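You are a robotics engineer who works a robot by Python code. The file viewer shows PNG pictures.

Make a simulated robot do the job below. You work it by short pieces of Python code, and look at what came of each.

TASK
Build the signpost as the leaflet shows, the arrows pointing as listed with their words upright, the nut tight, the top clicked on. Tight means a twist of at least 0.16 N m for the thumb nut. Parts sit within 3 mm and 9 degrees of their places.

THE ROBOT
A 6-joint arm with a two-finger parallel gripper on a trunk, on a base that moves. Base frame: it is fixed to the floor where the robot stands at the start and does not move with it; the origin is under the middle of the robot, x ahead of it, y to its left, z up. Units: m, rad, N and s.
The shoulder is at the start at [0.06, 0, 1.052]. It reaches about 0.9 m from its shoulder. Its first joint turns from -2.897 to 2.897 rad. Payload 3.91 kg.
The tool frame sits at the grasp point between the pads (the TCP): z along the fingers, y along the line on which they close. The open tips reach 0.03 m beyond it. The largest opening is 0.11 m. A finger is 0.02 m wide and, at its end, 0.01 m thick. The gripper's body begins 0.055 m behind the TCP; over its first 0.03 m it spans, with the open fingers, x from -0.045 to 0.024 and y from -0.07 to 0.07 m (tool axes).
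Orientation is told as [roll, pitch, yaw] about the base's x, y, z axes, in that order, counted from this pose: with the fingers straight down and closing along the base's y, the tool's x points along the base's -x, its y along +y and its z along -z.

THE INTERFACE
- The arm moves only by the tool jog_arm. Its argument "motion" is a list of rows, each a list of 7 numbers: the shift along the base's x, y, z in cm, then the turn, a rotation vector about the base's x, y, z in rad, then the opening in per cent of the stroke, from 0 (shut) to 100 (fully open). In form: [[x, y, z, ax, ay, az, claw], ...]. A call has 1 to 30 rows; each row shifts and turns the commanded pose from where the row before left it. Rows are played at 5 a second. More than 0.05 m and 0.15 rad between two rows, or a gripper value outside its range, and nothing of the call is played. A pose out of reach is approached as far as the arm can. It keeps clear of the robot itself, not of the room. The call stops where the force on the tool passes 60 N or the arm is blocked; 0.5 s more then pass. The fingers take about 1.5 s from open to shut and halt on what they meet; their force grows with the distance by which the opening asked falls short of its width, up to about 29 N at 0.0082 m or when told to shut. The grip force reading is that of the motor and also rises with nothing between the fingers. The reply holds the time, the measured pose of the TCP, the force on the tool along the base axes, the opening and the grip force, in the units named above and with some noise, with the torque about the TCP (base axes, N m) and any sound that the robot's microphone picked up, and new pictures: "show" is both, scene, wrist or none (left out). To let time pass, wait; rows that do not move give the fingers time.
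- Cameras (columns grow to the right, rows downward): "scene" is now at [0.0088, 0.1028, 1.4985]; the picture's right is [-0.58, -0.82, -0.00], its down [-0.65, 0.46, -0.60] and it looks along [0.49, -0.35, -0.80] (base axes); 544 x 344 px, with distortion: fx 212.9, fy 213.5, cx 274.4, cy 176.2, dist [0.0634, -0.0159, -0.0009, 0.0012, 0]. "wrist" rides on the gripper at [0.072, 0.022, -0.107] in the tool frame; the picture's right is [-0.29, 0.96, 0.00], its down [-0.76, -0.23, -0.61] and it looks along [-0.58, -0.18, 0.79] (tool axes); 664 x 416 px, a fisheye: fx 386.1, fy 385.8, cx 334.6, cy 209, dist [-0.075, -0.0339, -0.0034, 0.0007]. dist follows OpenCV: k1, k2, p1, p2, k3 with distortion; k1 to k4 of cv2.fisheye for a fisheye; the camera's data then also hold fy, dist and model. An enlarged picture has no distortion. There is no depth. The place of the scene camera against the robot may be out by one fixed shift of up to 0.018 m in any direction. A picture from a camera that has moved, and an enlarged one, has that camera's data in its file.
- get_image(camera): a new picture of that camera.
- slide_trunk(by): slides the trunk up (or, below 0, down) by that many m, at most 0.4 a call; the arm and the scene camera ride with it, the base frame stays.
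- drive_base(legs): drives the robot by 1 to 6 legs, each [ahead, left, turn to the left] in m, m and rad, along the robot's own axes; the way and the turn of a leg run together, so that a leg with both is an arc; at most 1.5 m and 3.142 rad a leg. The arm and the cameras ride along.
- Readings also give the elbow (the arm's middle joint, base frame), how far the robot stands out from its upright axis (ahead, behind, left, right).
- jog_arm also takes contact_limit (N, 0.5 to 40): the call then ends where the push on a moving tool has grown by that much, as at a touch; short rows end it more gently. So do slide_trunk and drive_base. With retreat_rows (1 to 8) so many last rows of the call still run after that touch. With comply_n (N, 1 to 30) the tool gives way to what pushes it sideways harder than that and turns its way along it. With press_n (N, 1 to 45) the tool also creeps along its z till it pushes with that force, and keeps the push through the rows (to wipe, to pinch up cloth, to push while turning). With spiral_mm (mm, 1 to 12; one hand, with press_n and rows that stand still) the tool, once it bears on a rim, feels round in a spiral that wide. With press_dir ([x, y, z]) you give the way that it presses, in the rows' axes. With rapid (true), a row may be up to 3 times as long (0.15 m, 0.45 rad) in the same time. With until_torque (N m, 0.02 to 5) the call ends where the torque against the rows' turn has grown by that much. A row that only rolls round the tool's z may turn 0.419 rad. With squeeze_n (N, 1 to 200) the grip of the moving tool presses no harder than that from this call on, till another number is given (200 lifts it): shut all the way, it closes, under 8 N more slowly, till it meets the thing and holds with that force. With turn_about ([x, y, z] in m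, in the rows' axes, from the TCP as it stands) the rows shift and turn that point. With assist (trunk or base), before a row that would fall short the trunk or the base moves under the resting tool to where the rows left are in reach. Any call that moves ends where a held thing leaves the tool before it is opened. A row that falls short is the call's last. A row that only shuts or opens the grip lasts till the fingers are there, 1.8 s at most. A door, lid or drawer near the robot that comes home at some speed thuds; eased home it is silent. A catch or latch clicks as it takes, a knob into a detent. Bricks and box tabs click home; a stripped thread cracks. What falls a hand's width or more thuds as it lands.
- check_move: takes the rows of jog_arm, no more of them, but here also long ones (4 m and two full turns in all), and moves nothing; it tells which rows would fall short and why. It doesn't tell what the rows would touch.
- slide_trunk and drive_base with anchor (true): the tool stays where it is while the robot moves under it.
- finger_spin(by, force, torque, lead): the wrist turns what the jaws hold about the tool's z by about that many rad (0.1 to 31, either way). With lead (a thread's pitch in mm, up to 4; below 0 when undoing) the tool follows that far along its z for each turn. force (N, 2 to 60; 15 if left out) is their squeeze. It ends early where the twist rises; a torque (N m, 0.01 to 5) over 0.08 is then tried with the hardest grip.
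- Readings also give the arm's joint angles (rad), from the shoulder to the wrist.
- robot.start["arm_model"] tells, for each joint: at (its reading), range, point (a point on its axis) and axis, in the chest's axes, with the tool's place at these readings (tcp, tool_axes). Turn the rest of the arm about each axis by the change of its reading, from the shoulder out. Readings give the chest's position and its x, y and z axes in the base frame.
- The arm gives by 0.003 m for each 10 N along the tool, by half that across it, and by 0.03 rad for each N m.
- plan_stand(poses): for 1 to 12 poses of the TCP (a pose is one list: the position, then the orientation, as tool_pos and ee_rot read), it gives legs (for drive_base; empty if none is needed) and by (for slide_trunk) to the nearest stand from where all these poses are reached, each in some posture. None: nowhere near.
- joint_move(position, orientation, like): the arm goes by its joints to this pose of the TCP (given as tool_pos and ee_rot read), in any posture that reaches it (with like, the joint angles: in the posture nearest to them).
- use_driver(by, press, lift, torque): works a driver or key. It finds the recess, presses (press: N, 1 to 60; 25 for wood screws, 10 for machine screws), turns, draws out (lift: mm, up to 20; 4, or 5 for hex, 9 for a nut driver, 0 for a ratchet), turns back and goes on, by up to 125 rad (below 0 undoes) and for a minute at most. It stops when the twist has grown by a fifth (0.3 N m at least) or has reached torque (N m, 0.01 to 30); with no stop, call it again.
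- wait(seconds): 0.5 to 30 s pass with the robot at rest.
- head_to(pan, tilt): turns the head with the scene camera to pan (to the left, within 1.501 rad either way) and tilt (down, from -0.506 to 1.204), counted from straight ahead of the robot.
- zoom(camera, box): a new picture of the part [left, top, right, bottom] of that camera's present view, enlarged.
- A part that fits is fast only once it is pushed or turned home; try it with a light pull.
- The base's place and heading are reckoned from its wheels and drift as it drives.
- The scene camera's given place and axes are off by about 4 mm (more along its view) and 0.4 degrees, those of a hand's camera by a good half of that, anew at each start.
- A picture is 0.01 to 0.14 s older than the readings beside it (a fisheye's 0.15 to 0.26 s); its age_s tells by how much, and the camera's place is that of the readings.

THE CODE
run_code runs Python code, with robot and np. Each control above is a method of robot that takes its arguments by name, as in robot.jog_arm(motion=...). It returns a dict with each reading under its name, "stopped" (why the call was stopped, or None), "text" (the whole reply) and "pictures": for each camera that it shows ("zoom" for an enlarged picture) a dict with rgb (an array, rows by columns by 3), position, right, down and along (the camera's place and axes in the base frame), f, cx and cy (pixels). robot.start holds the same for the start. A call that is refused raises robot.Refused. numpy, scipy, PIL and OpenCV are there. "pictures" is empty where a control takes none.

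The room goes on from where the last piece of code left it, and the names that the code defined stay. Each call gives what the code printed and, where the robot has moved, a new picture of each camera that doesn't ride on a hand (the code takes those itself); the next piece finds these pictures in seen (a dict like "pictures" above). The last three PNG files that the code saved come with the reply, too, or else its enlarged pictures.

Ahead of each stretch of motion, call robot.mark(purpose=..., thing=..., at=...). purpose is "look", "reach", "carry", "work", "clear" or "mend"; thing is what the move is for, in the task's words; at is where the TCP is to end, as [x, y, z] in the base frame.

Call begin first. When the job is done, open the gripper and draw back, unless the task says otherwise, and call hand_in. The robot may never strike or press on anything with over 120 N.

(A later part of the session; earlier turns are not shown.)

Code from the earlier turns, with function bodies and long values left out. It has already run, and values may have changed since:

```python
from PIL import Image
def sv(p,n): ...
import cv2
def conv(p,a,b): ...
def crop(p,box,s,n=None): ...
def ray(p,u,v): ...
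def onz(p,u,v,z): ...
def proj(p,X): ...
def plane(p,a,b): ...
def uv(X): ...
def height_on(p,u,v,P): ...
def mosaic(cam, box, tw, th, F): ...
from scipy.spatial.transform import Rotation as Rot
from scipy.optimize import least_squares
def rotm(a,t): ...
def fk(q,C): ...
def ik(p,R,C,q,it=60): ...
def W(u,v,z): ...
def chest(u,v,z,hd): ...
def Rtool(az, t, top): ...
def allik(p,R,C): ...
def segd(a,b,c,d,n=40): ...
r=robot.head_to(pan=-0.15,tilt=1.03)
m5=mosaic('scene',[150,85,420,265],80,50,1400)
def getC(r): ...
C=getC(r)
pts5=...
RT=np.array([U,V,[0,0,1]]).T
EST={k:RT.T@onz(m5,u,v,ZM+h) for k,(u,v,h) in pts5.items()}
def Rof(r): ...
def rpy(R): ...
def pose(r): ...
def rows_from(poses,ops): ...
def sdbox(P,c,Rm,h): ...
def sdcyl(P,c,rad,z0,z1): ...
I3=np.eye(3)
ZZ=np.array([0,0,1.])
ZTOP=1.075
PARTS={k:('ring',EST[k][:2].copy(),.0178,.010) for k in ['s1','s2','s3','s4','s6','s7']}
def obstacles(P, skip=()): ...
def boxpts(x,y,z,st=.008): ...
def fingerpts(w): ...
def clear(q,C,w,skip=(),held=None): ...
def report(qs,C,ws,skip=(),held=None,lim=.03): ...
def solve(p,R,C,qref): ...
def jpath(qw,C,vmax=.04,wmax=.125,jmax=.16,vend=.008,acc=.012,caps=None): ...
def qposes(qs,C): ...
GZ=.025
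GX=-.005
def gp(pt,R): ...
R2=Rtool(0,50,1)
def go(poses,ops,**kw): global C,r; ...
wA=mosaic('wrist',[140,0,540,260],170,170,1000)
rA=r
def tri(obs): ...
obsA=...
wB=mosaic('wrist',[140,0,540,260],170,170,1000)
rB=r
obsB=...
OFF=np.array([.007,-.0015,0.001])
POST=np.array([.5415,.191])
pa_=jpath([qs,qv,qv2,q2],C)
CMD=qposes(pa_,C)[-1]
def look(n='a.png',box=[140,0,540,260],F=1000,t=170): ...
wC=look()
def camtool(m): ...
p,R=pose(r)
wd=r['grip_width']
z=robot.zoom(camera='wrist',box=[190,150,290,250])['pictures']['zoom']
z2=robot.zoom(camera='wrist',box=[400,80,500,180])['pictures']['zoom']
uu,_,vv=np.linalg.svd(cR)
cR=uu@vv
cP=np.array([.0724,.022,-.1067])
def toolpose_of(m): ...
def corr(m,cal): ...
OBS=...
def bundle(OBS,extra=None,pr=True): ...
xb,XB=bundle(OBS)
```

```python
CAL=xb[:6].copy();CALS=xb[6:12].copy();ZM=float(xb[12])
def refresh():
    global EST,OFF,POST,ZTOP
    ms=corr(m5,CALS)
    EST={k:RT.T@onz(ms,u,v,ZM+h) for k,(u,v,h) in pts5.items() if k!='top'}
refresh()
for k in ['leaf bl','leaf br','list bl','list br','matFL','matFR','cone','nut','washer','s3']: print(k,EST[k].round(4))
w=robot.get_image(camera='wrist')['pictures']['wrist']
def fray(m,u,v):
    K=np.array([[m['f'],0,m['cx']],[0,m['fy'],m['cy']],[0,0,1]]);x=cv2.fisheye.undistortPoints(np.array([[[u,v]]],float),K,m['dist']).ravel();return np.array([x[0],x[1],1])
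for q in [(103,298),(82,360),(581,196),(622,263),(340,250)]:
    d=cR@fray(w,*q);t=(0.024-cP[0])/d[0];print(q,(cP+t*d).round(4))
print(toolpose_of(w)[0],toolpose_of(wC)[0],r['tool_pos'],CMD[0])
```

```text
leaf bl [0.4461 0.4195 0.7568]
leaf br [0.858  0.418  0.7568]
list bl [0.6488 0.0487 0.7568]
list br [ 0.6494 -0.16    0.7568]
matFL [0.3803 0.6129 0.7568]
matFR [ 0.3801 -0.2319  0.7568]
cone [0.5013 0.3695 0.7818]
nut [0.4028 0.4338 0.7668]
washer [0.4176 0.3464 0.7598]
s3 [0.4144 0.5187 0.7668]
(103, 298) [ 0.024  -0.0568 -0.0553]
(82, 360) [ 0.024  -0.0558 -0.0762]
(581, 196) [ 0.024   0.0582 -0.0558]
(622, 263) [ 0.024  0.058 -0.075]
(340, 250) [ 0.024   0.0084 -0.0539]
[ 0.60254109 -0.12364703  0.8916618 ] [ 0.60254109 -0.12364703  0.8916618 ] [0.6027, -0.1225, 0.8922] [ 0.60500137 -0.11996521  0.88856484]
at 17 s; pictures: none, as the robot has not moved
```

```python
def obstacles(P,skip=()):
    o={}
    o['mat']=sdbox(P,np.array([1.0,.7,ZM-.02]),I3,np.array([.63,.99,.02]))
    o['post']=sdcyl(P,POST,.0085,ZM,ZTOP)
    o['plate']=sdbox(P,np.r_[POST,ZM+.009],I3,np.array([.075,.075,.009]))
    c,s=np.cos(np.radians(30)),np.sin(np.radians(30))
    o['leaflet']=sdbox(P,np.array([.652,.419+.15*s+.003,ZM+.15*c]),np.array([[1,0,0],[0,s,c],[0,-c,s]]).T,np.array([.208,.151,.003]))
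    o['list']=sdbox(P,np.array([.647+.15*s+.003,-.055,ZM+.15*c]),np.array([[0,1,0],[s,0,c],[c,0,-s]]).T,np.array([.106,.152,.003]))
    o['listback']=sdbox(P,np.array([.79,-.055,ZM+.10]),I3,np.array([.012,.106,.10]))
    for k,(ty,cc,a,h) in PARTS.items():
        if ty=='ring': o[k]=sdcyl(P,cc,a,ZM,ZM+h)
        elif ty=='stack': o[k]=sdcyl(P,POST,a,ZM,h)
        else:
            z0=ZM if h is None else h; Rm=rotm(ZZ,a)
            o[k]=np.minimum(sdcyl(P,cc,.02,z0,z0+.022),sdbox(P,np.r_[cc,z0+.011]+Rm[:,0]*.037,Rm,np.array([.082,.002,.011])))
    return {k:v for k,v in o.items() if k not in skip}
for k in PARTS:
    if k in EST: PARTS[k][1][:]=(XB[k] if k in XB else EST[k])[:2]
PARTS['s5'][1][:]=[.764,-.196]
POST=XB['top'][:2].copy();ZTOP=XB['top'][2]
BODY=np.r_[boxpts((-.045,.024),(-.06,.06),(-.085,-.055)),boxpts((-.03,.03),(-.06,.06),(-.135,-.085),.012)]
CMD=toolpose_of(wC);OPEN=.074
def plan(targets,**kw):
    q,e=ik(*CMD,C,r['joint angles']);qw=[q]
    for t in targets: qw.append(solve(*t,C,qw[-1]) if isinstance(t,tuple) else np.array(t))
    return jpath(qw,C,**kw)
def line(target,step=.02,n=None,start=None):
    p0,R0=start or CMD;p1,R1=target;rv=Rot.from_matrix(R1@R0.T).as_rotvec()
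    n=n or max(1,int(np.ceil(max(np.linalg.norm(p1-p0)/step,np.linalg.norm(rv)/.1))))
    return [(p0+(p1-p0)*s,Rot.from_rotvec(rv*s).as_matrix()@R0) for s in np.linspace(0,1,n+1)]
def toq(ps):
    q=np.array(r['joint angles']);out=[]
    for p,R in ps: q,e=ik(p,R,C,q);out.append(q)
    return out
def run(ps,ops=None,**kw):
    global CMD,OPEN
    if isinstance(ps,np.ndarray): ps=qposes(ps,C)
    if ops is None: ops=OPEN
    go(ps,ops,**kw);OPEN=float(np.ravel(ops)[-1])
    CMD=ps[-1] if not r['stopped'] else pose(r)
    if r['stopped'] or 'sound' in r['text'] or 'heard' in r['text']: print(r['text'])
    return r
def chk(ps):
    if isinstance(ps,np.ndarray): ps=qposes(ps,C)
    ps=ps if len(ps)<=31 else [ps[int(round(i))] for i in np.linspace(0,len(ps)-1,31)]
    print(robot.check_move(motion=rows_from(ps,[OPEN]*30))['text'])
cone=PARTS['cone'][1]
ps=line((gp((*cone,ZM+.045),R2),R2),.02);ps2=line((gp((*cone,ZM+.007),R2),R2),.02,start=ps[-1])
report(toq(ps+ps2),C,.074,skip=('cone',));chk(ps+ps2[1:])
```

```text
rows 7 q6 min 0.89 q5 -2.24..-2.14 q7 0.04..0.24 | finger-mat -0@7, finger-leaflet 3@7, body-nut 17@7, body-leaflet 18@7, body-washer 25@7, body-mat 28@7
would fall short: row 3, 4, 5, 6 (row 3: the arm would meet the robot's body; short by 0.018 m and 0.0 rad; the last pose is in reach with the trunk moved by -0.1 m; with assist the robot looks for a place from which the rows are in reach)
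at 17 s; pictures: scene
```

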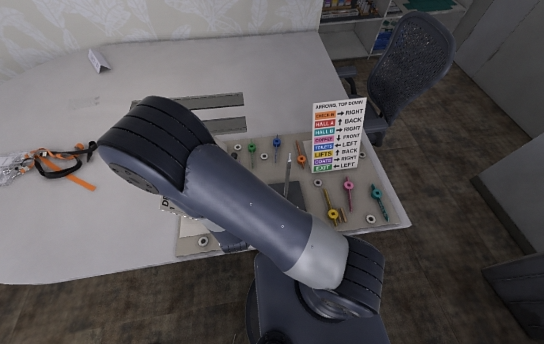

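```python
for az,t in [(-3,50),(-5,50),(-7,50),(-5,48),(-8,48)]:
    Rx=Rtool(az,t,1)
    ps=line((gp((*cone,ZM+.045),Rx),Rx),.02);ps2=line((gp((*cone,ZM+.005),Rx),Rx),.01,start=ps[-1])
    print(az,t);report(toq(ps+ps2),C,.073,skip=('cone','mat'));chk(ps+ps2[1:])
```

```text
-3 50
rows 10 q6 min 0.89 q5 -2.16..-2.13 q7 0.04..0.22 | finger-leaflet 3@10, body-leaflet 13@10, body-nut 15@10, body-washer 23@10
every row is in reach
-5 50
rows 10 q6 min 0.89 q5 -2.14..-2.08 q7 0.04..0.21 | finger-leaflet 3@10, body-leaflet 10@10, body-nut 15@10, body-washer 23@10
every row is in reach
-7 50
rows 10 q6 min 0.89 q5 -2.14..-2.03 q7 0.04..0.19 | finger-leaflet 3@10, body-leaflet 7@10, body-nut 16@10, body-washer 23@10
every row is in reach
-5 48
rows 10 q6 min 0.89 q5 -2.14..-2.09 q7 0.04..0.20 | finger-leaflet 3@10, body-leaflet 10@10, body-nut 18@10, body-washer 26@10
every row is in reach
-8 48
rows 10 q6 min 0.87 q5 -2.14..-2.01 q7 0.04..0.17 | finger-leaflet 3@10, body-leaflet 6@10, body-nut 19@10, body-washer 26@10
every row is in reach
at 17 s; pictures: scene
```

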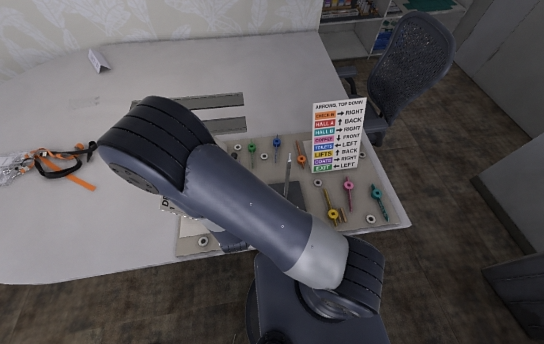

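```python
R2=Rtool(-4,50,1)
run(line((gp((*cone,ZM+.042),R2),R2),.022),.072)
wD=look(box=[180,60,520,260],F=1400,t=130)
print(uv(toolpose_of(wD)[0]-CMD[0]))
```

```text
t 18.1 stop None err mm [-0.3 -0.4  1.3] rot [ 0.0003 -0.0044 -0.0083] F [-0.1  0.1  0.4] w 0.0723 0.1 q [-1.07, 1.262, 0.0, 2.025, -2.096, 0.944, 0.168] chest z 1.138 []
[0.0001 0.0003 0.    ]
at 18 s; pictures: scene, a.png
```

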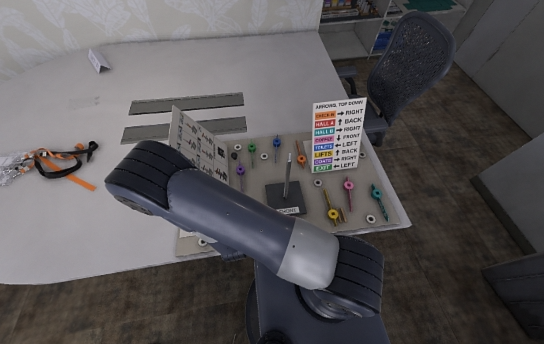

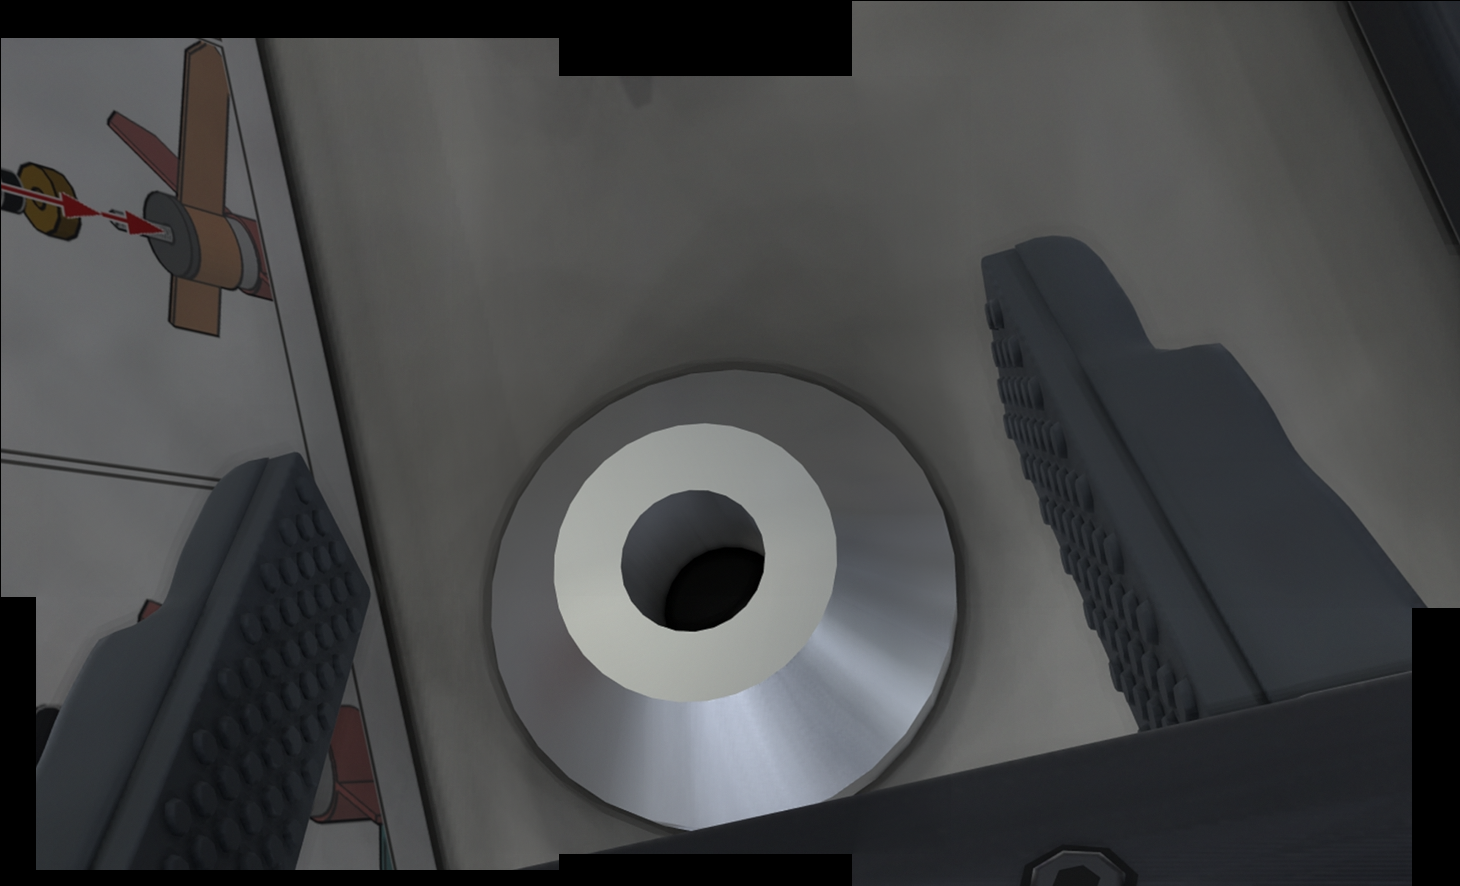

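```python
from scipy.ndimage import map_coordinates, gaussian_filter
def fitcirc(m,c,rad,z,search=.002,pol=0,arc=None,draw=None,cal=True,fixr=False,n=120):
    mc=corr(m,CAL) if cal else m
    img=gaussian_filter(m['rgb'].astype(np.float32),(1,1,0));c=np.array(c[:2],float)
    ang=np.linspace(0,2*np.pi,n,endpoint=False) if arc is None else np.radians(np.concatenate([np.linspace(a,b,n//len(arc)) for a,b in arc]))
    D=np.c_[np.cos(ang),np.sin(ang)]
    for s in (search,search/2,min(search/3,.0006)):
        t=np.linspace(-s,s,61);P=c+D[:,None,:]*(rad+t)[None,:,None]
        px=proj(mc,np.c_[P.reshape(-1,2),np.full(P.size//2,z)]@RT.T)
        I=np.stack([map_coordinates(img[...,k],[px[:,1],px[:,0]],order=1) for k in range(3)],-1).reshape(len(ang),61,3)
        G=np.gradient(I,axis=1);G=np.linalg.norm(G,axis=2) if pol==0 else pol*G.sum(2)
        j=G.argmax(1);E=c+D*(rad+t[j])[:,None];g=G.max(1);ok=(g>.25*np.median(g))&(j>0)&(j<60)
        f=lambda x:np.linalg.norm(E[ok]-x[:2],axis=1)-(rad if fixr else x[2])
        so=least_squares(f,np.r_[c,rad],loss='cauchy',f_scale=.00015,x_scale=.001);c=so.x[:2];rad=rad if fixr else so.x[2]
    inl=(np.abs(so.fun)<.0003).sum()/len(ang)
    if draw is not None:
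        for q in proj(mc,np.c_[c+D*rad,np.full(len(ang),z)]@RT.T): cv2.circle(draw,(int(q[0]),int(q[1])),1,(255,0,0),-1)
    return c,rad,inl
def T_(m,u,v,z): return RT.T@onz(corr(m,CAL),u,v,z)
for z in (.772,.776,.78,.784):
    print(z,[(lambda o:(o[0].round(4),round(o[1]*2,4),round(o[2],2)))(fitcirc(m,T_(m,*q,z),rr,z,pol=pl)) for m,q in ((wC,(788,764)),(wD,(694,561))) for rr,pl in ((.018,-1),(.009,1))])
print('rim',fitcirc(wD,cone,.032,ZM+.007,arc=[(-120,120)]),fitcirc(wC,cone,.032,ZM+.007,arc=[(-120,120)]))
print('leaf',T_(wD,437,860,ZM+.002),T_(wD,258,40,ZM+.002))
```

```text
0.772 [(array([0.5048, 0.3698]), np.float64(0.0367), np.float64(0.8)), (array([0.5048, 0.3698]), np.float64(0.0186), np.float64(1.0)), (array([0.5049, 0.3712]), np.float64(0.0364), np.float64(0.81)), (array([0.505 , 0.3712]), np.float64(0.0185), np.float64(1.0))]
0.776 [(array([0.504 , 0.3694]), np.float64(0.0361), np.float64(0.8)), (array([0.504 , 0.3695]), np.float64(0.0183), np.float64(1.0)), (array([0.5036, 0.3708]), np.float64(0.0356), np.float64(0.81)), (array([0.5037, 0.3708]), np.float64(0.0181), np.float64(1.0))]
0.78 [(array([0.5032, 0.3691]), np.float64(0.0355), np.float64(0.8)), (array([0.5032, 0.3691]), np.float64(0.018), np.float64(1.0)), (array([0.5023, 0.3704]), np.float64(0.0347), np.float64(0.81)), (array([0.5024, 0.3704]), np.float64(0.0176), np.float64(1.0))]
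0.784 [(array([0.5024, 0.3688]), np.float64(0.0349), np.float64(0.8)), (array([0.5024, 0.3688]), np.float64(0.0177), np.float64(1.0)), (array([0.5011, 0.37  ]), np.float64(0.0338), np.float64(0.81)), (array([0.5011, 0.37  ]), np.float64(0.0172), np.float64(1.0))]
rim (array([0.50235966, 0.37032936]), np.float64(0.03102259970855051), np.float64(1.0)) (array([0.50312868, 0.36903238]), np.float64(0.031626150955696715), np.float64(1.0))
leaf [0.48016622 0.41783552 0.75877017] [0.61508022 0.41548734 0.75877017]
at 18 s; pictures: none, as the robot has not moved
```

```python
cone[:]=[.504,.3707]
a=line((gp((*cone,.769),R2),R2),.005);b=line((gp((*cone,.748),R2),R2),.0015,start=a[-1])
ps=a+b[1:];print(len(ps));chk(ps)
run(ps,.072,contact_limit=2.5)
wE=look(box=[180,60,520,260],F=1400,t=130)
p,R=toolpose_of(wE);print('corner',uv(p+R@np.array([-.01,0,.03])),'gp',uv(p+R@np.array([GX,0,GZ])))
```

```text
22
every row is in reach
t 21.9 stop stopped in row 17: the force on the tool changed by as much as was asked; the commanded pose now lies on the row's line, as far along as the tool got err mm [-0.5  1.  10.7] rot [-0.0011 -0.0063 -0.0078] F [0.5 0.1 2. ] w 0.0723 0.0 q [-1.073, 1.395, 0.0, 1.932, -2.115, 0.963, 0.208] chest z 1.138 []
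clock: 21.9
tool_pos: [0.6022, -0.1189, 0.7786]
ee_rot: [0.001, 0.879, 2.217]
ft_force: [0.4, -0.3, 2.0]
moment: [-0.01, 0.01, 0.01]
grip_width: 0.0723
finger_force: 0.0
joint angles: [-1.073, 1.395, 0.0, 1.932, -2.115, 0.963, 0.208]
elbow: [0.5941, 0.027, 1.2337]
joints allow a turn about the tool's z of: [2.793, -3.142]
trunk travel left (down, up): [-0.58, 0.01]
robot x, y, heading: [0.2092, -0.0039, -0.847]
stands out: [0.375, 0.296, 0.386, 0.296]
chest position: [0.2135, -0.0063, 1.138]
chest axes: [[0.6628, -0.7488, -0.0002], [0.7488, 0.6628, -0.0014], [0.0012, 0.0007, 1.0]]
head pan, tilt: [-0.15, 1.028]
stopped in row 17: the force on the tool changed by as much as was asked; the commanded pose now lies on the row's line, as far along as the tool got
corner [0.5045 0.372  0.7503] gp [0.5038 0.3721 0.7573]
at 22 s; pictures: scene, a.png
```

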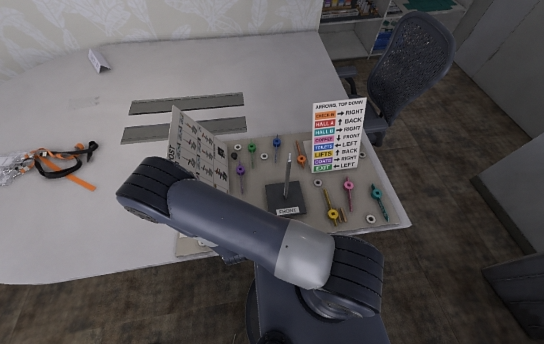

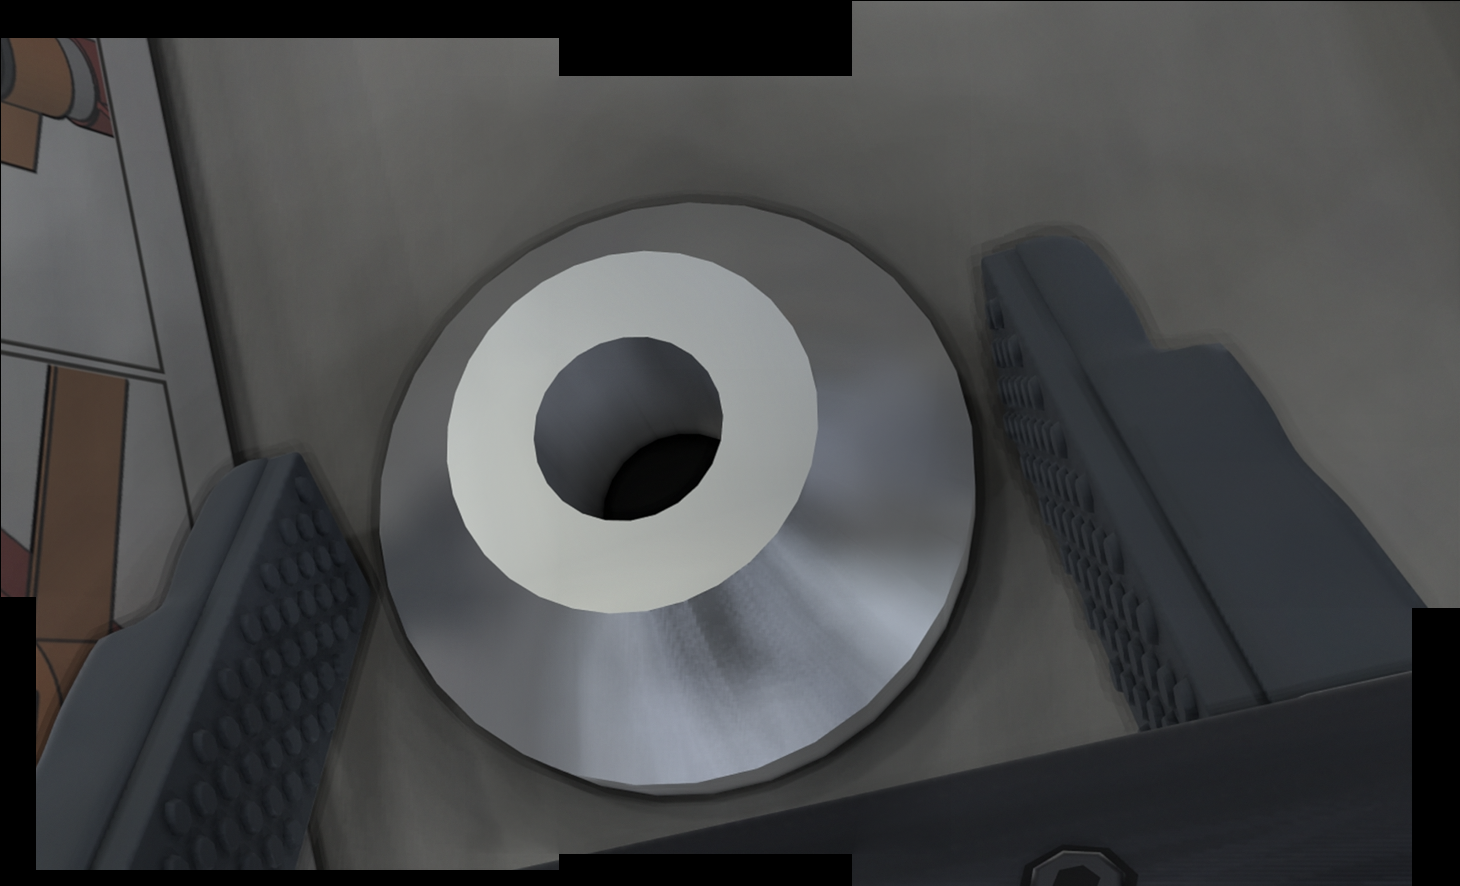

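```python
ZM=.7505
for z in (.770,.774,.778,.782):
    print(z,[(lambda o:(o[0].round(4).tolist(),float(round(o[1]*2,4))))(fitcirc(m,T_(m,*q,z),rr,z,pol=pl)) for m,q in ((wC,(788,764)),(wD,(694,561)),(wE,(630,429))) for rr,pl in ((.009,1),)])
def corr(m,cal):
    Rc=np.array([m['right'],m['down'],m['along']]).T;o=dict(m)
    o['position']=m['position']+Rc@cal[:3];Rn=Rc@Rot.from_rotvec(cal[3:6]).as_matrix();o['right'],o['down'],o['along']=Rn.T;return o
def circobs(m,q,rr,z,pl):
    c,rad,_=fitcirc(m,T_(m,*q,z),rr,z,pol=pl);mc=corr(m,CAL)
    return [proj(mc,W(*(c+rad*np.array([np.cos(a),np.sin(a)])),z)) for a in np.linspace(0,2*np.pi,8,endpoint=False)]
CO=[(m,circobs(m,q,.009,.776,1),circobs(m,q,.018,.776,-1)) for m,q in ((wC,(788,764)),(wD,(694,561)),(wE,(630,429)))]
def extra(x,X):
    res=[[(x[12]-.7507)/.0005]];c=X['cone']
    for j in (1,2):
        d=[np.array([np.linalg.norm((onz(corr(o[0],x[:6]),*q,c[2])-c)[:2]) for q in o[j]]) for o in CO];mu=np.mean(d)
        res+=[(dd-dd.mean())/.0008 for dd in d]+[[(dd.mean()-mu)/.00004 for dd in d]]
    return res
xb,XB=bundle(OBS,extra)
for k,v in XB.items(): print(k,v.round(4))
```

```text
0.77 [([0.5052, 0.3699], 0.0187), ([0.5056, 0.3714], 0.0187), ([0.5078, 0.3723], 0.0193)]
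0.774 [([0.5044, 0.3696], 0.0184), ([0.5043, 0.371], 0.0183), ([0.506, 0.3718], 0.0187)]
0.778 [([0.5036, 0.3693], 0.0181), ([0.503, 0.3706], 0.0179), ([0.5042, 0.3714], 0.0181)]
0.782 [([0.5028, 0.369], 0.0178), ([0.5017, 0.3702], 0.0174), ([0.5025, 0.3709], 0.0175)]
cal [-0.0012  0.0004  0.0046 -0.0024  0.0046  0.0051] [0.0005 0.0005 0.0012 0.0017 0.0016 0.0033]
scene [-0.0013 -0.0072  0.0153 -0.0024  0.0047  0.0005]
mat,hub,sp [0.7509 0.0233 0.0107] [0.0005 0.0016 0.0017] rms 0.7908915919765068
ball [0.7844 0.3868 0.7736]
base BL [0.6106 0.2647 0.7742]
base BR [0.6108 0.1187 0.7715]
base FR [0.4651 0.1193 0.7712]
blue [0.8401 0.1794 0.7741]
cone [0.5044 0.3705 0.7771]
green [0.8249 0.3019 0.7742]
green tip [0.7084 0.3082 0.7628]
leaf br [0.8641 0.4201 0.751 ]
list bl [0.6472 0.0507 0.7586]
list br [ 0.6468 -0.1558  0.7592]
listplate [0.8332 0.0529 0.7609]
matFR [ 0.3808 -0.2343  0.7508]
orange [0.722  0.0836 0.7742]
pink [ 0.558  -0.0838  0.7742]
purple [0.7058 0.3646 0.7742]
purple tip [0.5889 0.3638 0.7629]
s1 [0.8411 0.3684 0.7616]
s2 [0.7697 0.2499 0.7616]
s4 [0.5957 0.0374 0.7616]
s6 [ 0.7093 -0.2031  0.7616]
s7 [ 0.4063 -0.1236  0.7616]
teal [ 0.5049 -0.1858  0.7742]
top [0.5399 0.1926 1.0745]
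yellow [0.4442 0.0187 0.7742]
at 22 s; pictures: none, as the robot has not moved
```

```python
CAL=xb[:6].copy();CALS=xb[6:12].copy();refresh()
for k in PARTS:
    if k in EST: PARTS[k][1][:]=(XB[k] if k in XB else EST[k])[:2]
POST=XB['top'][:2].copy();ZTOP=XB['top'][2]
p,R=toolpose_of(wE);CMD=(p,R2)
t=(p+W(.0005,-.0005,.0012),R2)
run([CMD,t,t],[.072,0.0],squeeze_n=22)
print(r['text'])
wF=look(box=[180,60,520,260],F=1400,t=130)
```

```text
t 22.9 stop None err mm [-1.7  0.6 -0. ] rot [-0.0017 -0.0052 -0.0076] F [0.9 1.1 2.1] w 0.0629 20.3 q [-1.073, 1.389, 0.0, 1.936, -2.115, 0.963, 0.206] chest z 1.138 []
clock: 22.9
tool_pos: [0.602, -0.1177, 0.7783]
ee_rot: [0.002, 0.878, 2.218]
ft_force: [1.4, 0.1, 2.1]
moment: [0.07, -0.01, 0.02]
grip_width: 0.0629
finger_force: 20.3
joint angles: [-1.073, 1.389, 0.0, 1.936, -2.115, 0.963, 0.206]
elbow: [0.5985, 0.0238, 1.2362]
joints allow a turn about the tool's z of: [2.793, -3.142]
trunk travel left (down, up): [-0.58, 0.01]
robot x, y, heading: [0.2092, -0.0039, -0.847]
stands out: [0.374, 0.296, 0.385, 0.296]
chest position: [0.2135, -0.0063, 1.138]
chest axes: [[0.6628, -0.7488, -0.0003], [0.7488, 0.6628, -0.0014], [0.0012, 0.0007, 1.0]]
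head pan, tilt: [-0.15, 1.028]
at 23 s; pictures: scene, a.png
```

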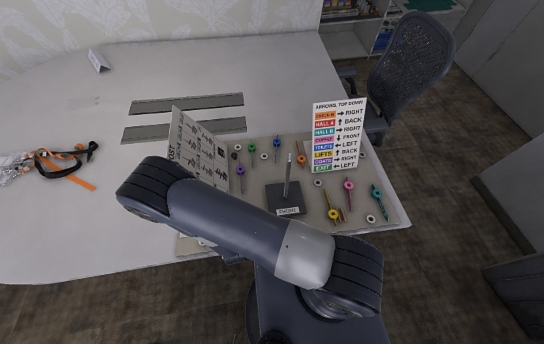

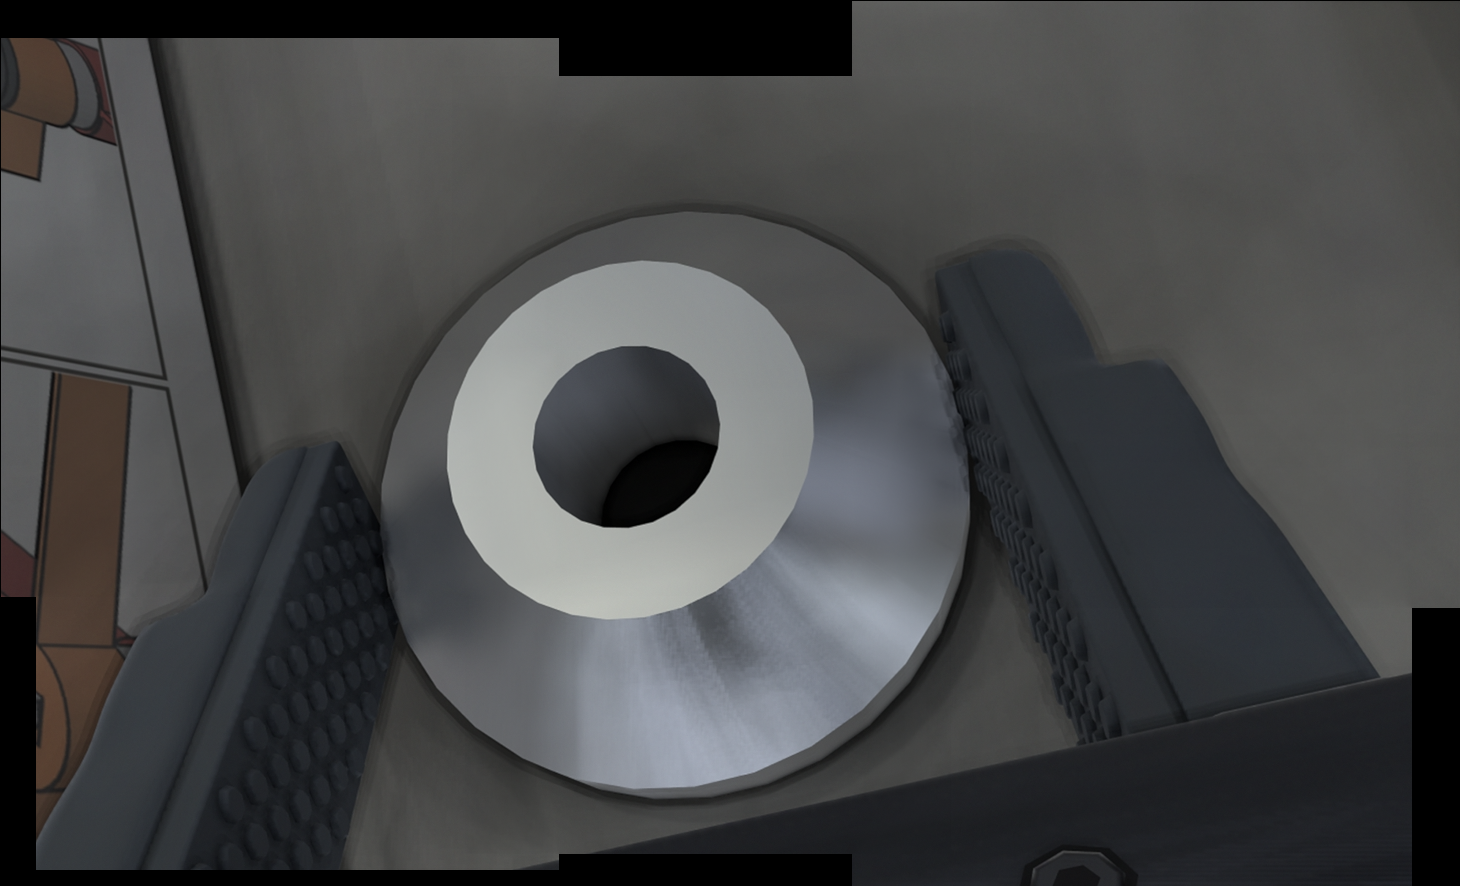

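```python
def inhand(m,X):  # table point -> tool frame
    p,R=toolpose_of(m);return R.T@(W(*X)-p)
c,rad,inl=fitcirc(wF,T_(wF,627,437,.777),.009,.777,pol=1);print(c,rad)
HB=inhand(wF,[*c,ZM]);HA=toolpose_of(wF)[1].T@ZZ;print('bottom centre in tool',HB,'axis',HA)
def cylpts(rad,h,n=16):
    a=np.linspace(0,2*np.pi,n,endpoint=False);e1=np.cross([0,1,0],HA);e1/=np.linalg.norm(e1);e2=np.cross(HA,e1)
    return np.concatenate([HB+HA*z+rad*(np.outer(np.cos(a),e1)+np.outer(np.sin(a),e2)) for z in (0,h)])
def Rheld(az):
    # tool orientation with the held axis upright and the tool pointing toward az
    R=Rtool(az,np.degrees(np.arccos(-HA[2])),HA[0]>0);a=R@HA;ax=np.cross(a,ZZ);return Rot.from_rotvec(ax).as_matrix()@R
def hp(X,R): return (W(*X)-R@HB,R)
del PARTS['cone']
Ra=Rheld(-60);dv=np.array([np.cos(np.radians(-60)),np.sin(np.radians(-60))])
path=plan([hp((c[0]+.002,c[1]-.002,ZM+.06),CMD[1]),hp((c[0]+.003,c[1]-.012,ZM+.17),Rheld(-12)),hp((.50,.30,1.04),Rheld(-42)),hp((*(POST-dv*.052),ZTOP+.012),Ra)],vmax=.032,acc=.008,vend=.006)
report(path,C,.063,held=cylpts(.032,.008));chk(path)
low=toq(line(hp((*POST,ZM+.018),Ra),.03,start=hp((*POST,ZTOP),Ra)));report(low,C,.07,lim=.04)
```

```text
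[0.50380473 0.37089438] 0.008932364388802665
bottom centre in tool [-0.01034415  0.00014813  0.03019556] axis [ 0.77010547  0.00208757 -0.63795846]
rows 16 q6 min 0.84 q5 -2.13..-0.87 q7 -0.83..0.21 | held-mat 0@0, finger-mat 1@0, finger-leaflet 6@0, body-leaflet 11@0, held-leaflet 15@0, held-post 17@16, body-nut 18@0, body-washer 26@0, body-mat 29@0
every row is in reach
rows 11 q6 min 0.88 q5 -1.45..-0.97 q7 -0.86..0.01 | finger-plate 0@11, finger-mat 18@11, finger-post 26@2, body-plate 28@11, cam-post 29@11, body-post 35@11
at 23 s; pictures: scene
```

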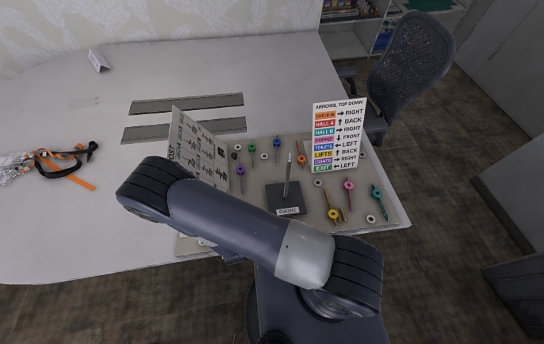

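```python
robot.mark(purpose='carry',thing='foot cone onto the post',at=hp((*POST,ZM+.018),Ra)[0].tolist())
run(path,0.0)
wG=look(box=[180,0,520,260],F=1400,t=130)
```

```text
t 26.6 stop None err mm [-2.2 -0.9  0.7] rot [-0.0051 -0.0053 -0.0047] F [ 0.5 -0.5 -0.9] w 0.0626 19.4 q [-0.819, 0.339, 0.0, 1.972, -0.873, 1.309, -0.819] chest z 1.138 []
at 27 s; pictures: scene, a.png
```

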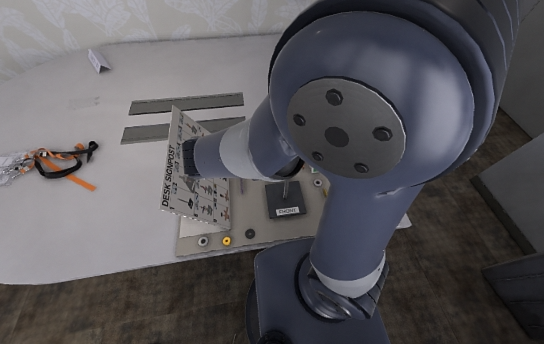

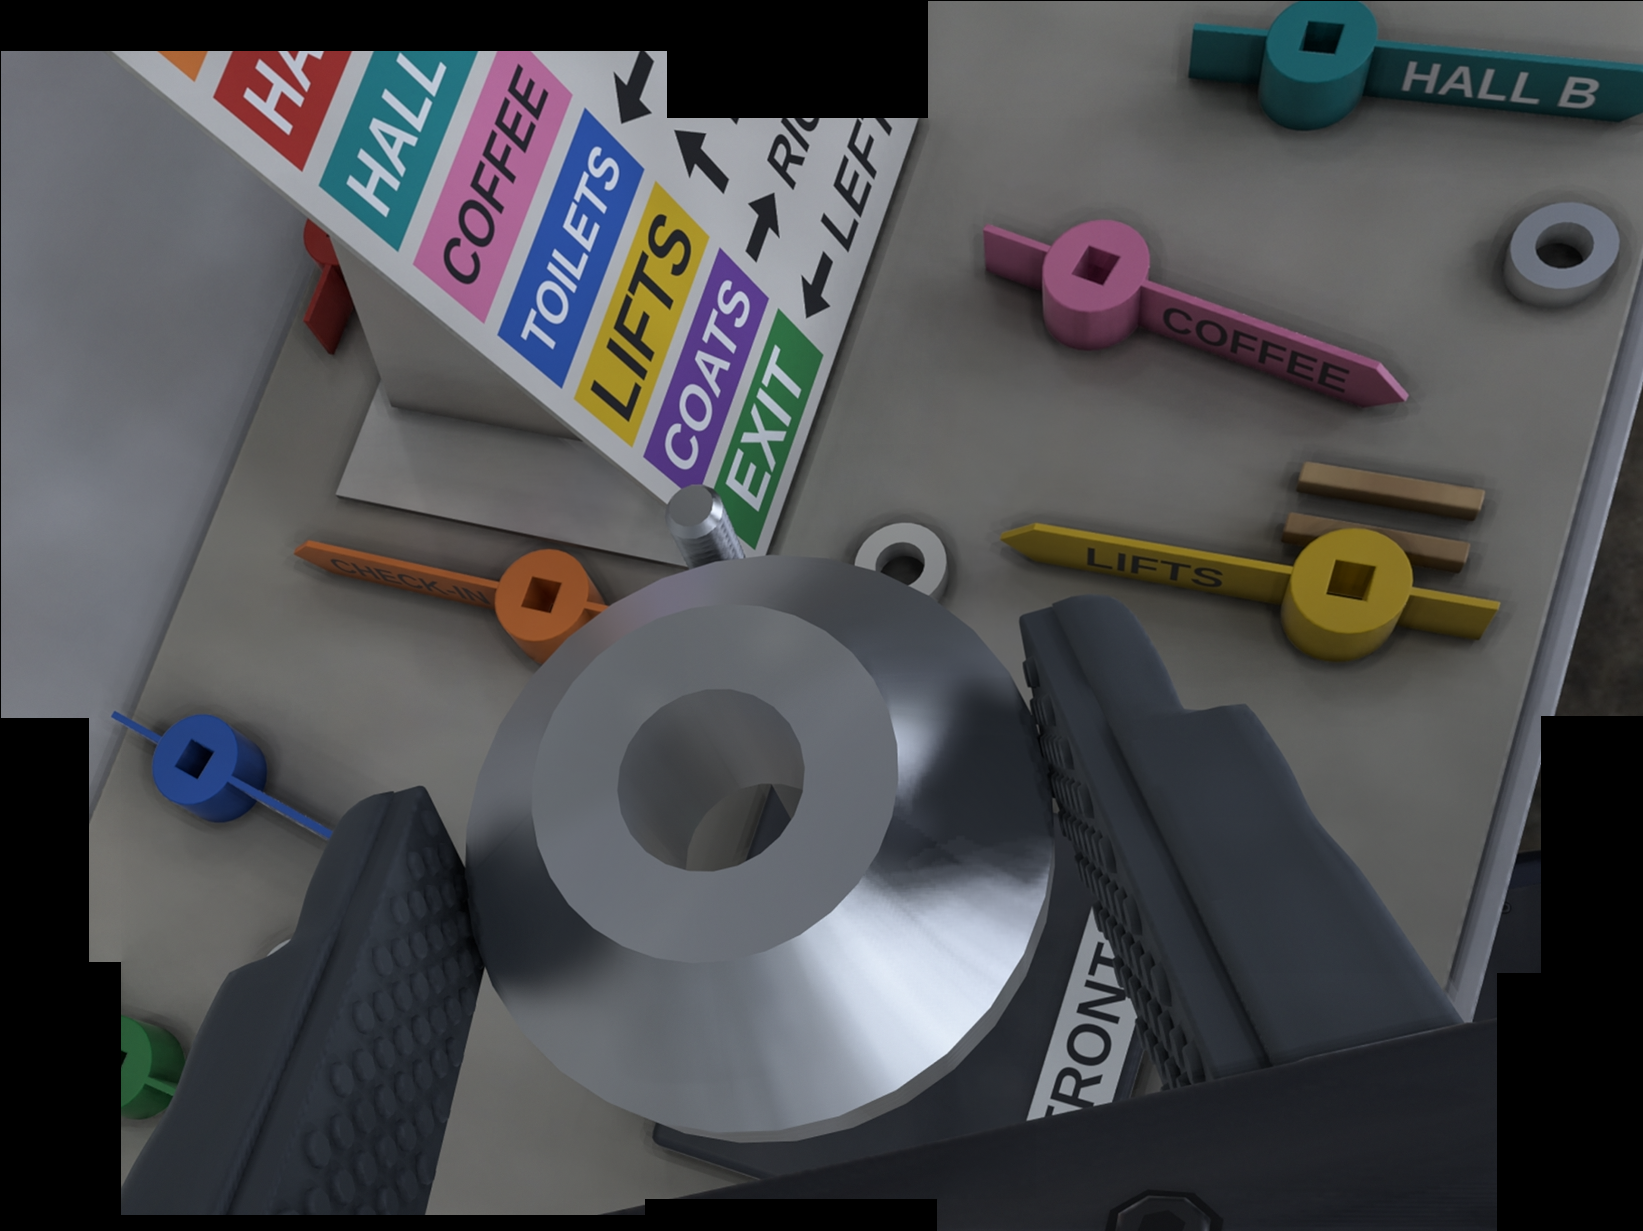

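```python
obsG={'top':(694,505),'teal':(1323,36),'pink':(1096,265),'yellow':(1351,580),'orange':(541,595),'blue':(195,759),'s7':(1564,241),'listplate':(337,494),'s4':(901,562)}
OBS+=[(k,wG,q,2) for k,q in obsG.items()]
xb,XB=bundle(OBS,extra);CAL=xb[:6].copy();CALS=xb[6:12].copy()
print({k:XB[k].round(4).tolist() for k in XB})
print('top from G',T_(wG,694,505,XB['top'][2]),'from B',T_(wB,742,567,XB['top'][2]))
p,R=toolpose_of(wG);Xt=RT.T@(p+R@(HB+HA*.0265));c,rad,inl=fitcirc(wG,Xt,.009,Xt[2],pol=0);print(Xt,c,rad,inl,'tilt',RT.T@R@HA)
print('red tail top',T_(wG,305,320,ZM+.0233),'tail bottom',T_(wG,331,353,ZM),'hub edge',T_(wG,331,266,ZM+.0233),T_(wG,304,240,ZM+.0233))
print('rib',T_(wG,392,405,ZM+.003),T_(wG,580,440,ZM+.003))
```

```text
cal [-0.0012  0.0005  0.0042 -0.0018  0.006   0.0069] [0.0005 0.0005 0.0011 0.0013 0.0014 0.0028]
scene [-0.0017 -0.009   0.015  -0.0039  0.0064  0.0025]
mat,hub,sp [0.751  0.0241 0.0124] [0.0006 0.0012 0.0015] rms 0.7946739398615676
{'ball': [0.7841, 0.3852, 0.7747], 'base BL': [0.6107, 0.2638, 0.7741], 'base BR': [0.61, 0.1179, 0.7729], 'base FR': [0.4647, 0.1187, 0.7723], 'blue': [0.8395, 0.1776, 0.7751], 'cone': [0.5043, 0.3702, 0.7775], 'green': [0.8245, 0.3004, 0.7751], 'green tip': [0.7082, 0.3072, 0.7632], 'leaf br': [0.8638, 0.4183, 0.7519], 'list bl': [0.646, 0.0499, 0.7603], 'list br': [0.6453, -0.1562, 0.7611], 'listplate': [0.8315, 0.052, 0.7634], 'matFR': [0.3796, -0.235, 0.7511], 'orange': [0.7217, 0.082, 0.7751], 'pink': [0.557, -0.0844, 0.7751], 'purple': [0.7057, 0.3633, 0.7751], 'purple tip': [0.5888, 0.3631, 0.7633], 's1': [0.8401, 0.3665, 0.7634], 's2': [0.7687, 0.2484, 0.7634], 's4': [0.5948, 0.0364, 0.7634], 's6': [0.7074, -0.2034, 0.7634], 's7': [0.4056, -0.1238, 0.7634], 'teal': [0.5034, -0.1862, 0.7751], 'top':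 [0.5392, 0.1921, 1.077], 'yellow': [0.4436, 0.0184, 0.775]}
top from G [0.53937882 0.19204806 1.07704962] from B [0.53902473 0.19213021 1.07704962]
[0.51271961 0.23763878 1.11296433] [0.51264294 0.23733916] 0.009002480690462068 1.0 tilt [-0.00669465  0.00458164  0.99998524]
red tail top [ 0.86908736 -0.01560993  0.7738    ] tail bottom [ 0.87049831 -0.01690384  0.7505    ] hub edge [ 0.86686046 -0.04158521  0.7738    ] [ 0.88443633 -0.05167547  0.7738    ]
rib [0.83004152 0.00369535 0.7535    ] [0.74125028 0.00470273 0.7535    ]
at 27 s; pictures: none, as the robot has not moved
```

```python
POST=XB['top'][:2].copy();ZTOP=1.0765
def sync(m=None):
    global CMD
    m=m or robot.get_image(camera='wrist')['pictures']['wrist'];CMD=toolpose_of(m);return CMD
sync(wG)
a=line(hp((*(POST-dv*.012),ZTOP+.011),Ra),.02);b=line(hp((*POST,ZTOP+.008),Ra),.008,start=a[-1])
run(a+b[1:],0.0)
sync();print(uv(CMD[0]+CMD[1]@HB))
run(line(hp((*POST,ZTOP-.025),Ra),.005),0.0,contact_limit=3)
wH=look(box=[250,90,420,230],F=2200,t=90)
```

```text
t 28.0 stop None err mm [ 1.4 -0.9  1.1] rot [ 0.0013  0.0057 -0.0054] F [ 0.3 -0.4 -1.3] w 0.0626 19.7 q [-0.646, 0.319, 0.0, 2.0, -0.955, 1.203, -0.901] chest z 1.138 []
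[0.5407 0.1914 1.084 ]
t 30.0 stop None err mm [-1.3  0.1  0.4] rot [ 0.0034 -0.0019  0.0028] F [ 0.5 -0.2 -1.2] w 0.0626 20.3 q [-0.654, 0.403, 0.0, 2.037, -1.0, 1.133, -0.784] chest z 1.138 []
at 30 s; pictures: scene, a.png
```

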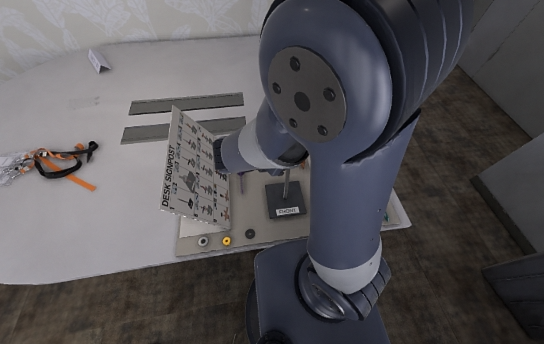

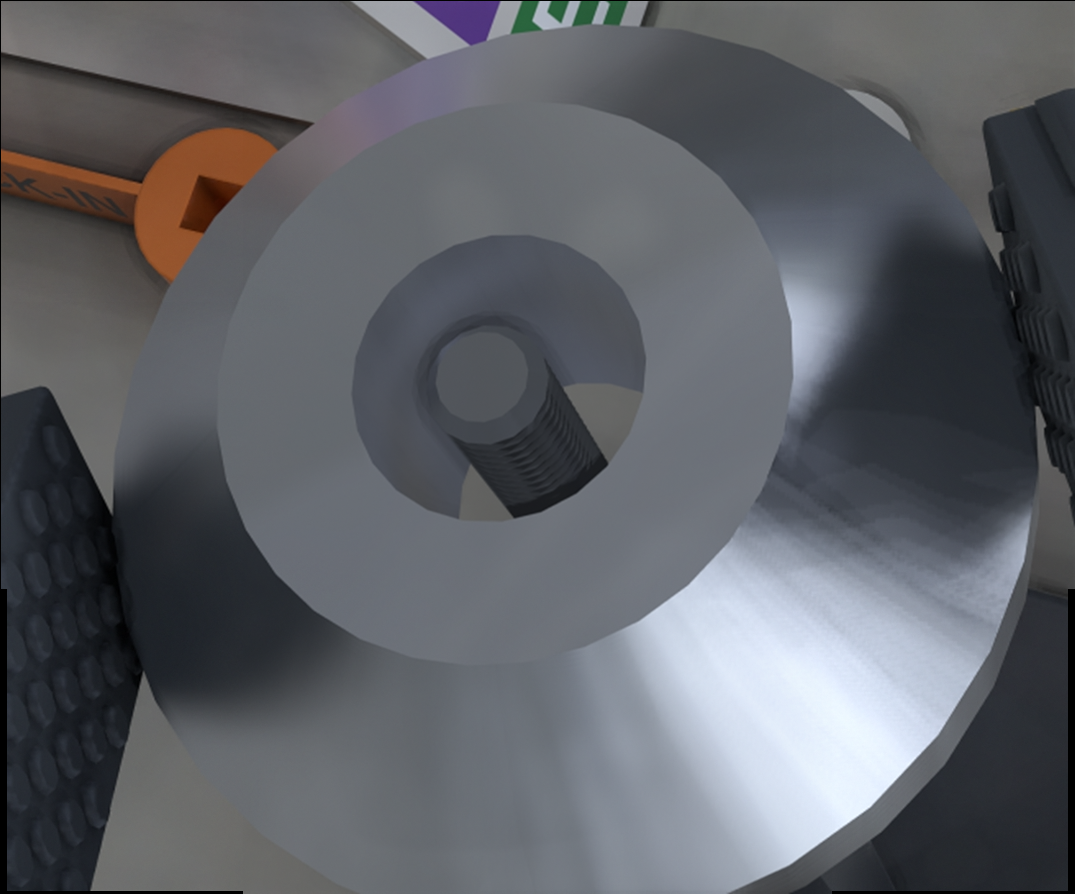

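```python
def run(ps,ops=None,**kw):
    global CMD,OPEN
    if isinstance(ps,np.ndarray): ps=qposes(ps,C)
    if ops is None: ops=OPEN
    go(ps,ops,**kw);OPEN=float(np.ravel(ops)[-1])
    if r['stopped']:
        pa=toolpose_of(robot.get_image(camera='wrist')['pictures']['wrist'])[0];best=None
        for (p0,R0),(p1,R1) in zip(ps[:-1],ps[1:]):
            d=p1-p0;s=np.clip((pa-p0)@d/max(d@d,1e-12),0,1);e=np.linalg.norm(p0+s*d-pa)
            if best is None or e<best[0]: best=(e,p0+s*d,Rot.from_rotvec(s*Rot.from_matrix(R1@R0.T).as_rotvec()).as_matrix()@R0)
        CMD=best[1:]
    else: CMD=ps[-1]
    ex=[l for l in r['text'].split('\n') if l.split(':')[0] not in KNOWN]
    if ex: print('   >>',ex)
    return r
KNOWN={'clock','tool_pos','ee_rot','ft_force','moment','grip_width','finger_force','joint angles','elbow',"joints allow a turn about the tool's z of",'trunk travel left (down, up)','robot x, y, heading','stands out','chest position','chest axes','head pan, tilt'}
def act():
    return toolpose_of(robot.get_image(camera='wrist')['pictures']['wrist'])
def hb(): p,R=act();print('held bottom',uv(p+R@HB),'tilt',(RT.T@R@HA)[:2].round(4),'cmd',uv(CMD[0]+CMD[1]@HB))
sync(wH)
a=line(hp((*POST,ZTOP-.032),Ra),.005);b=line(hp((*POST,ZTOP-.11),Ra),.005,start=a[-1])
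run(a+b[1:],0.0,contact_limit=5);hb()
wI=look(box=[180,0,520,260],F=1400,t=130)
```

```text
t 33.6 stop stopped in row 16: the force on the tool changed by as much as was asked; the commanded pose now lies on the row's line, as far along as the tool got err mm [-0.2  0.  20.8] rot [ 0.0025 -0.0024  0.0028] F [ 2.4 -0.4 -1.9] w 0.0626 19.3 q [-0.651, 0.595, 0.0, 2.061, -1.107, 1.023, -0.571] chest z 1.1404 []
   >> ["stopped in row 16: the force on the tool changed by as much as was asked; the commanded pose now lies on the row's line, as far along as the tool got"]
held bottom [0.5393 0.1913 0.9879] tilt [-0.0007 -0.0003] cmd [0.5392 0.1921 0.9879]
at 34 s; pictures: scene, a.png
```

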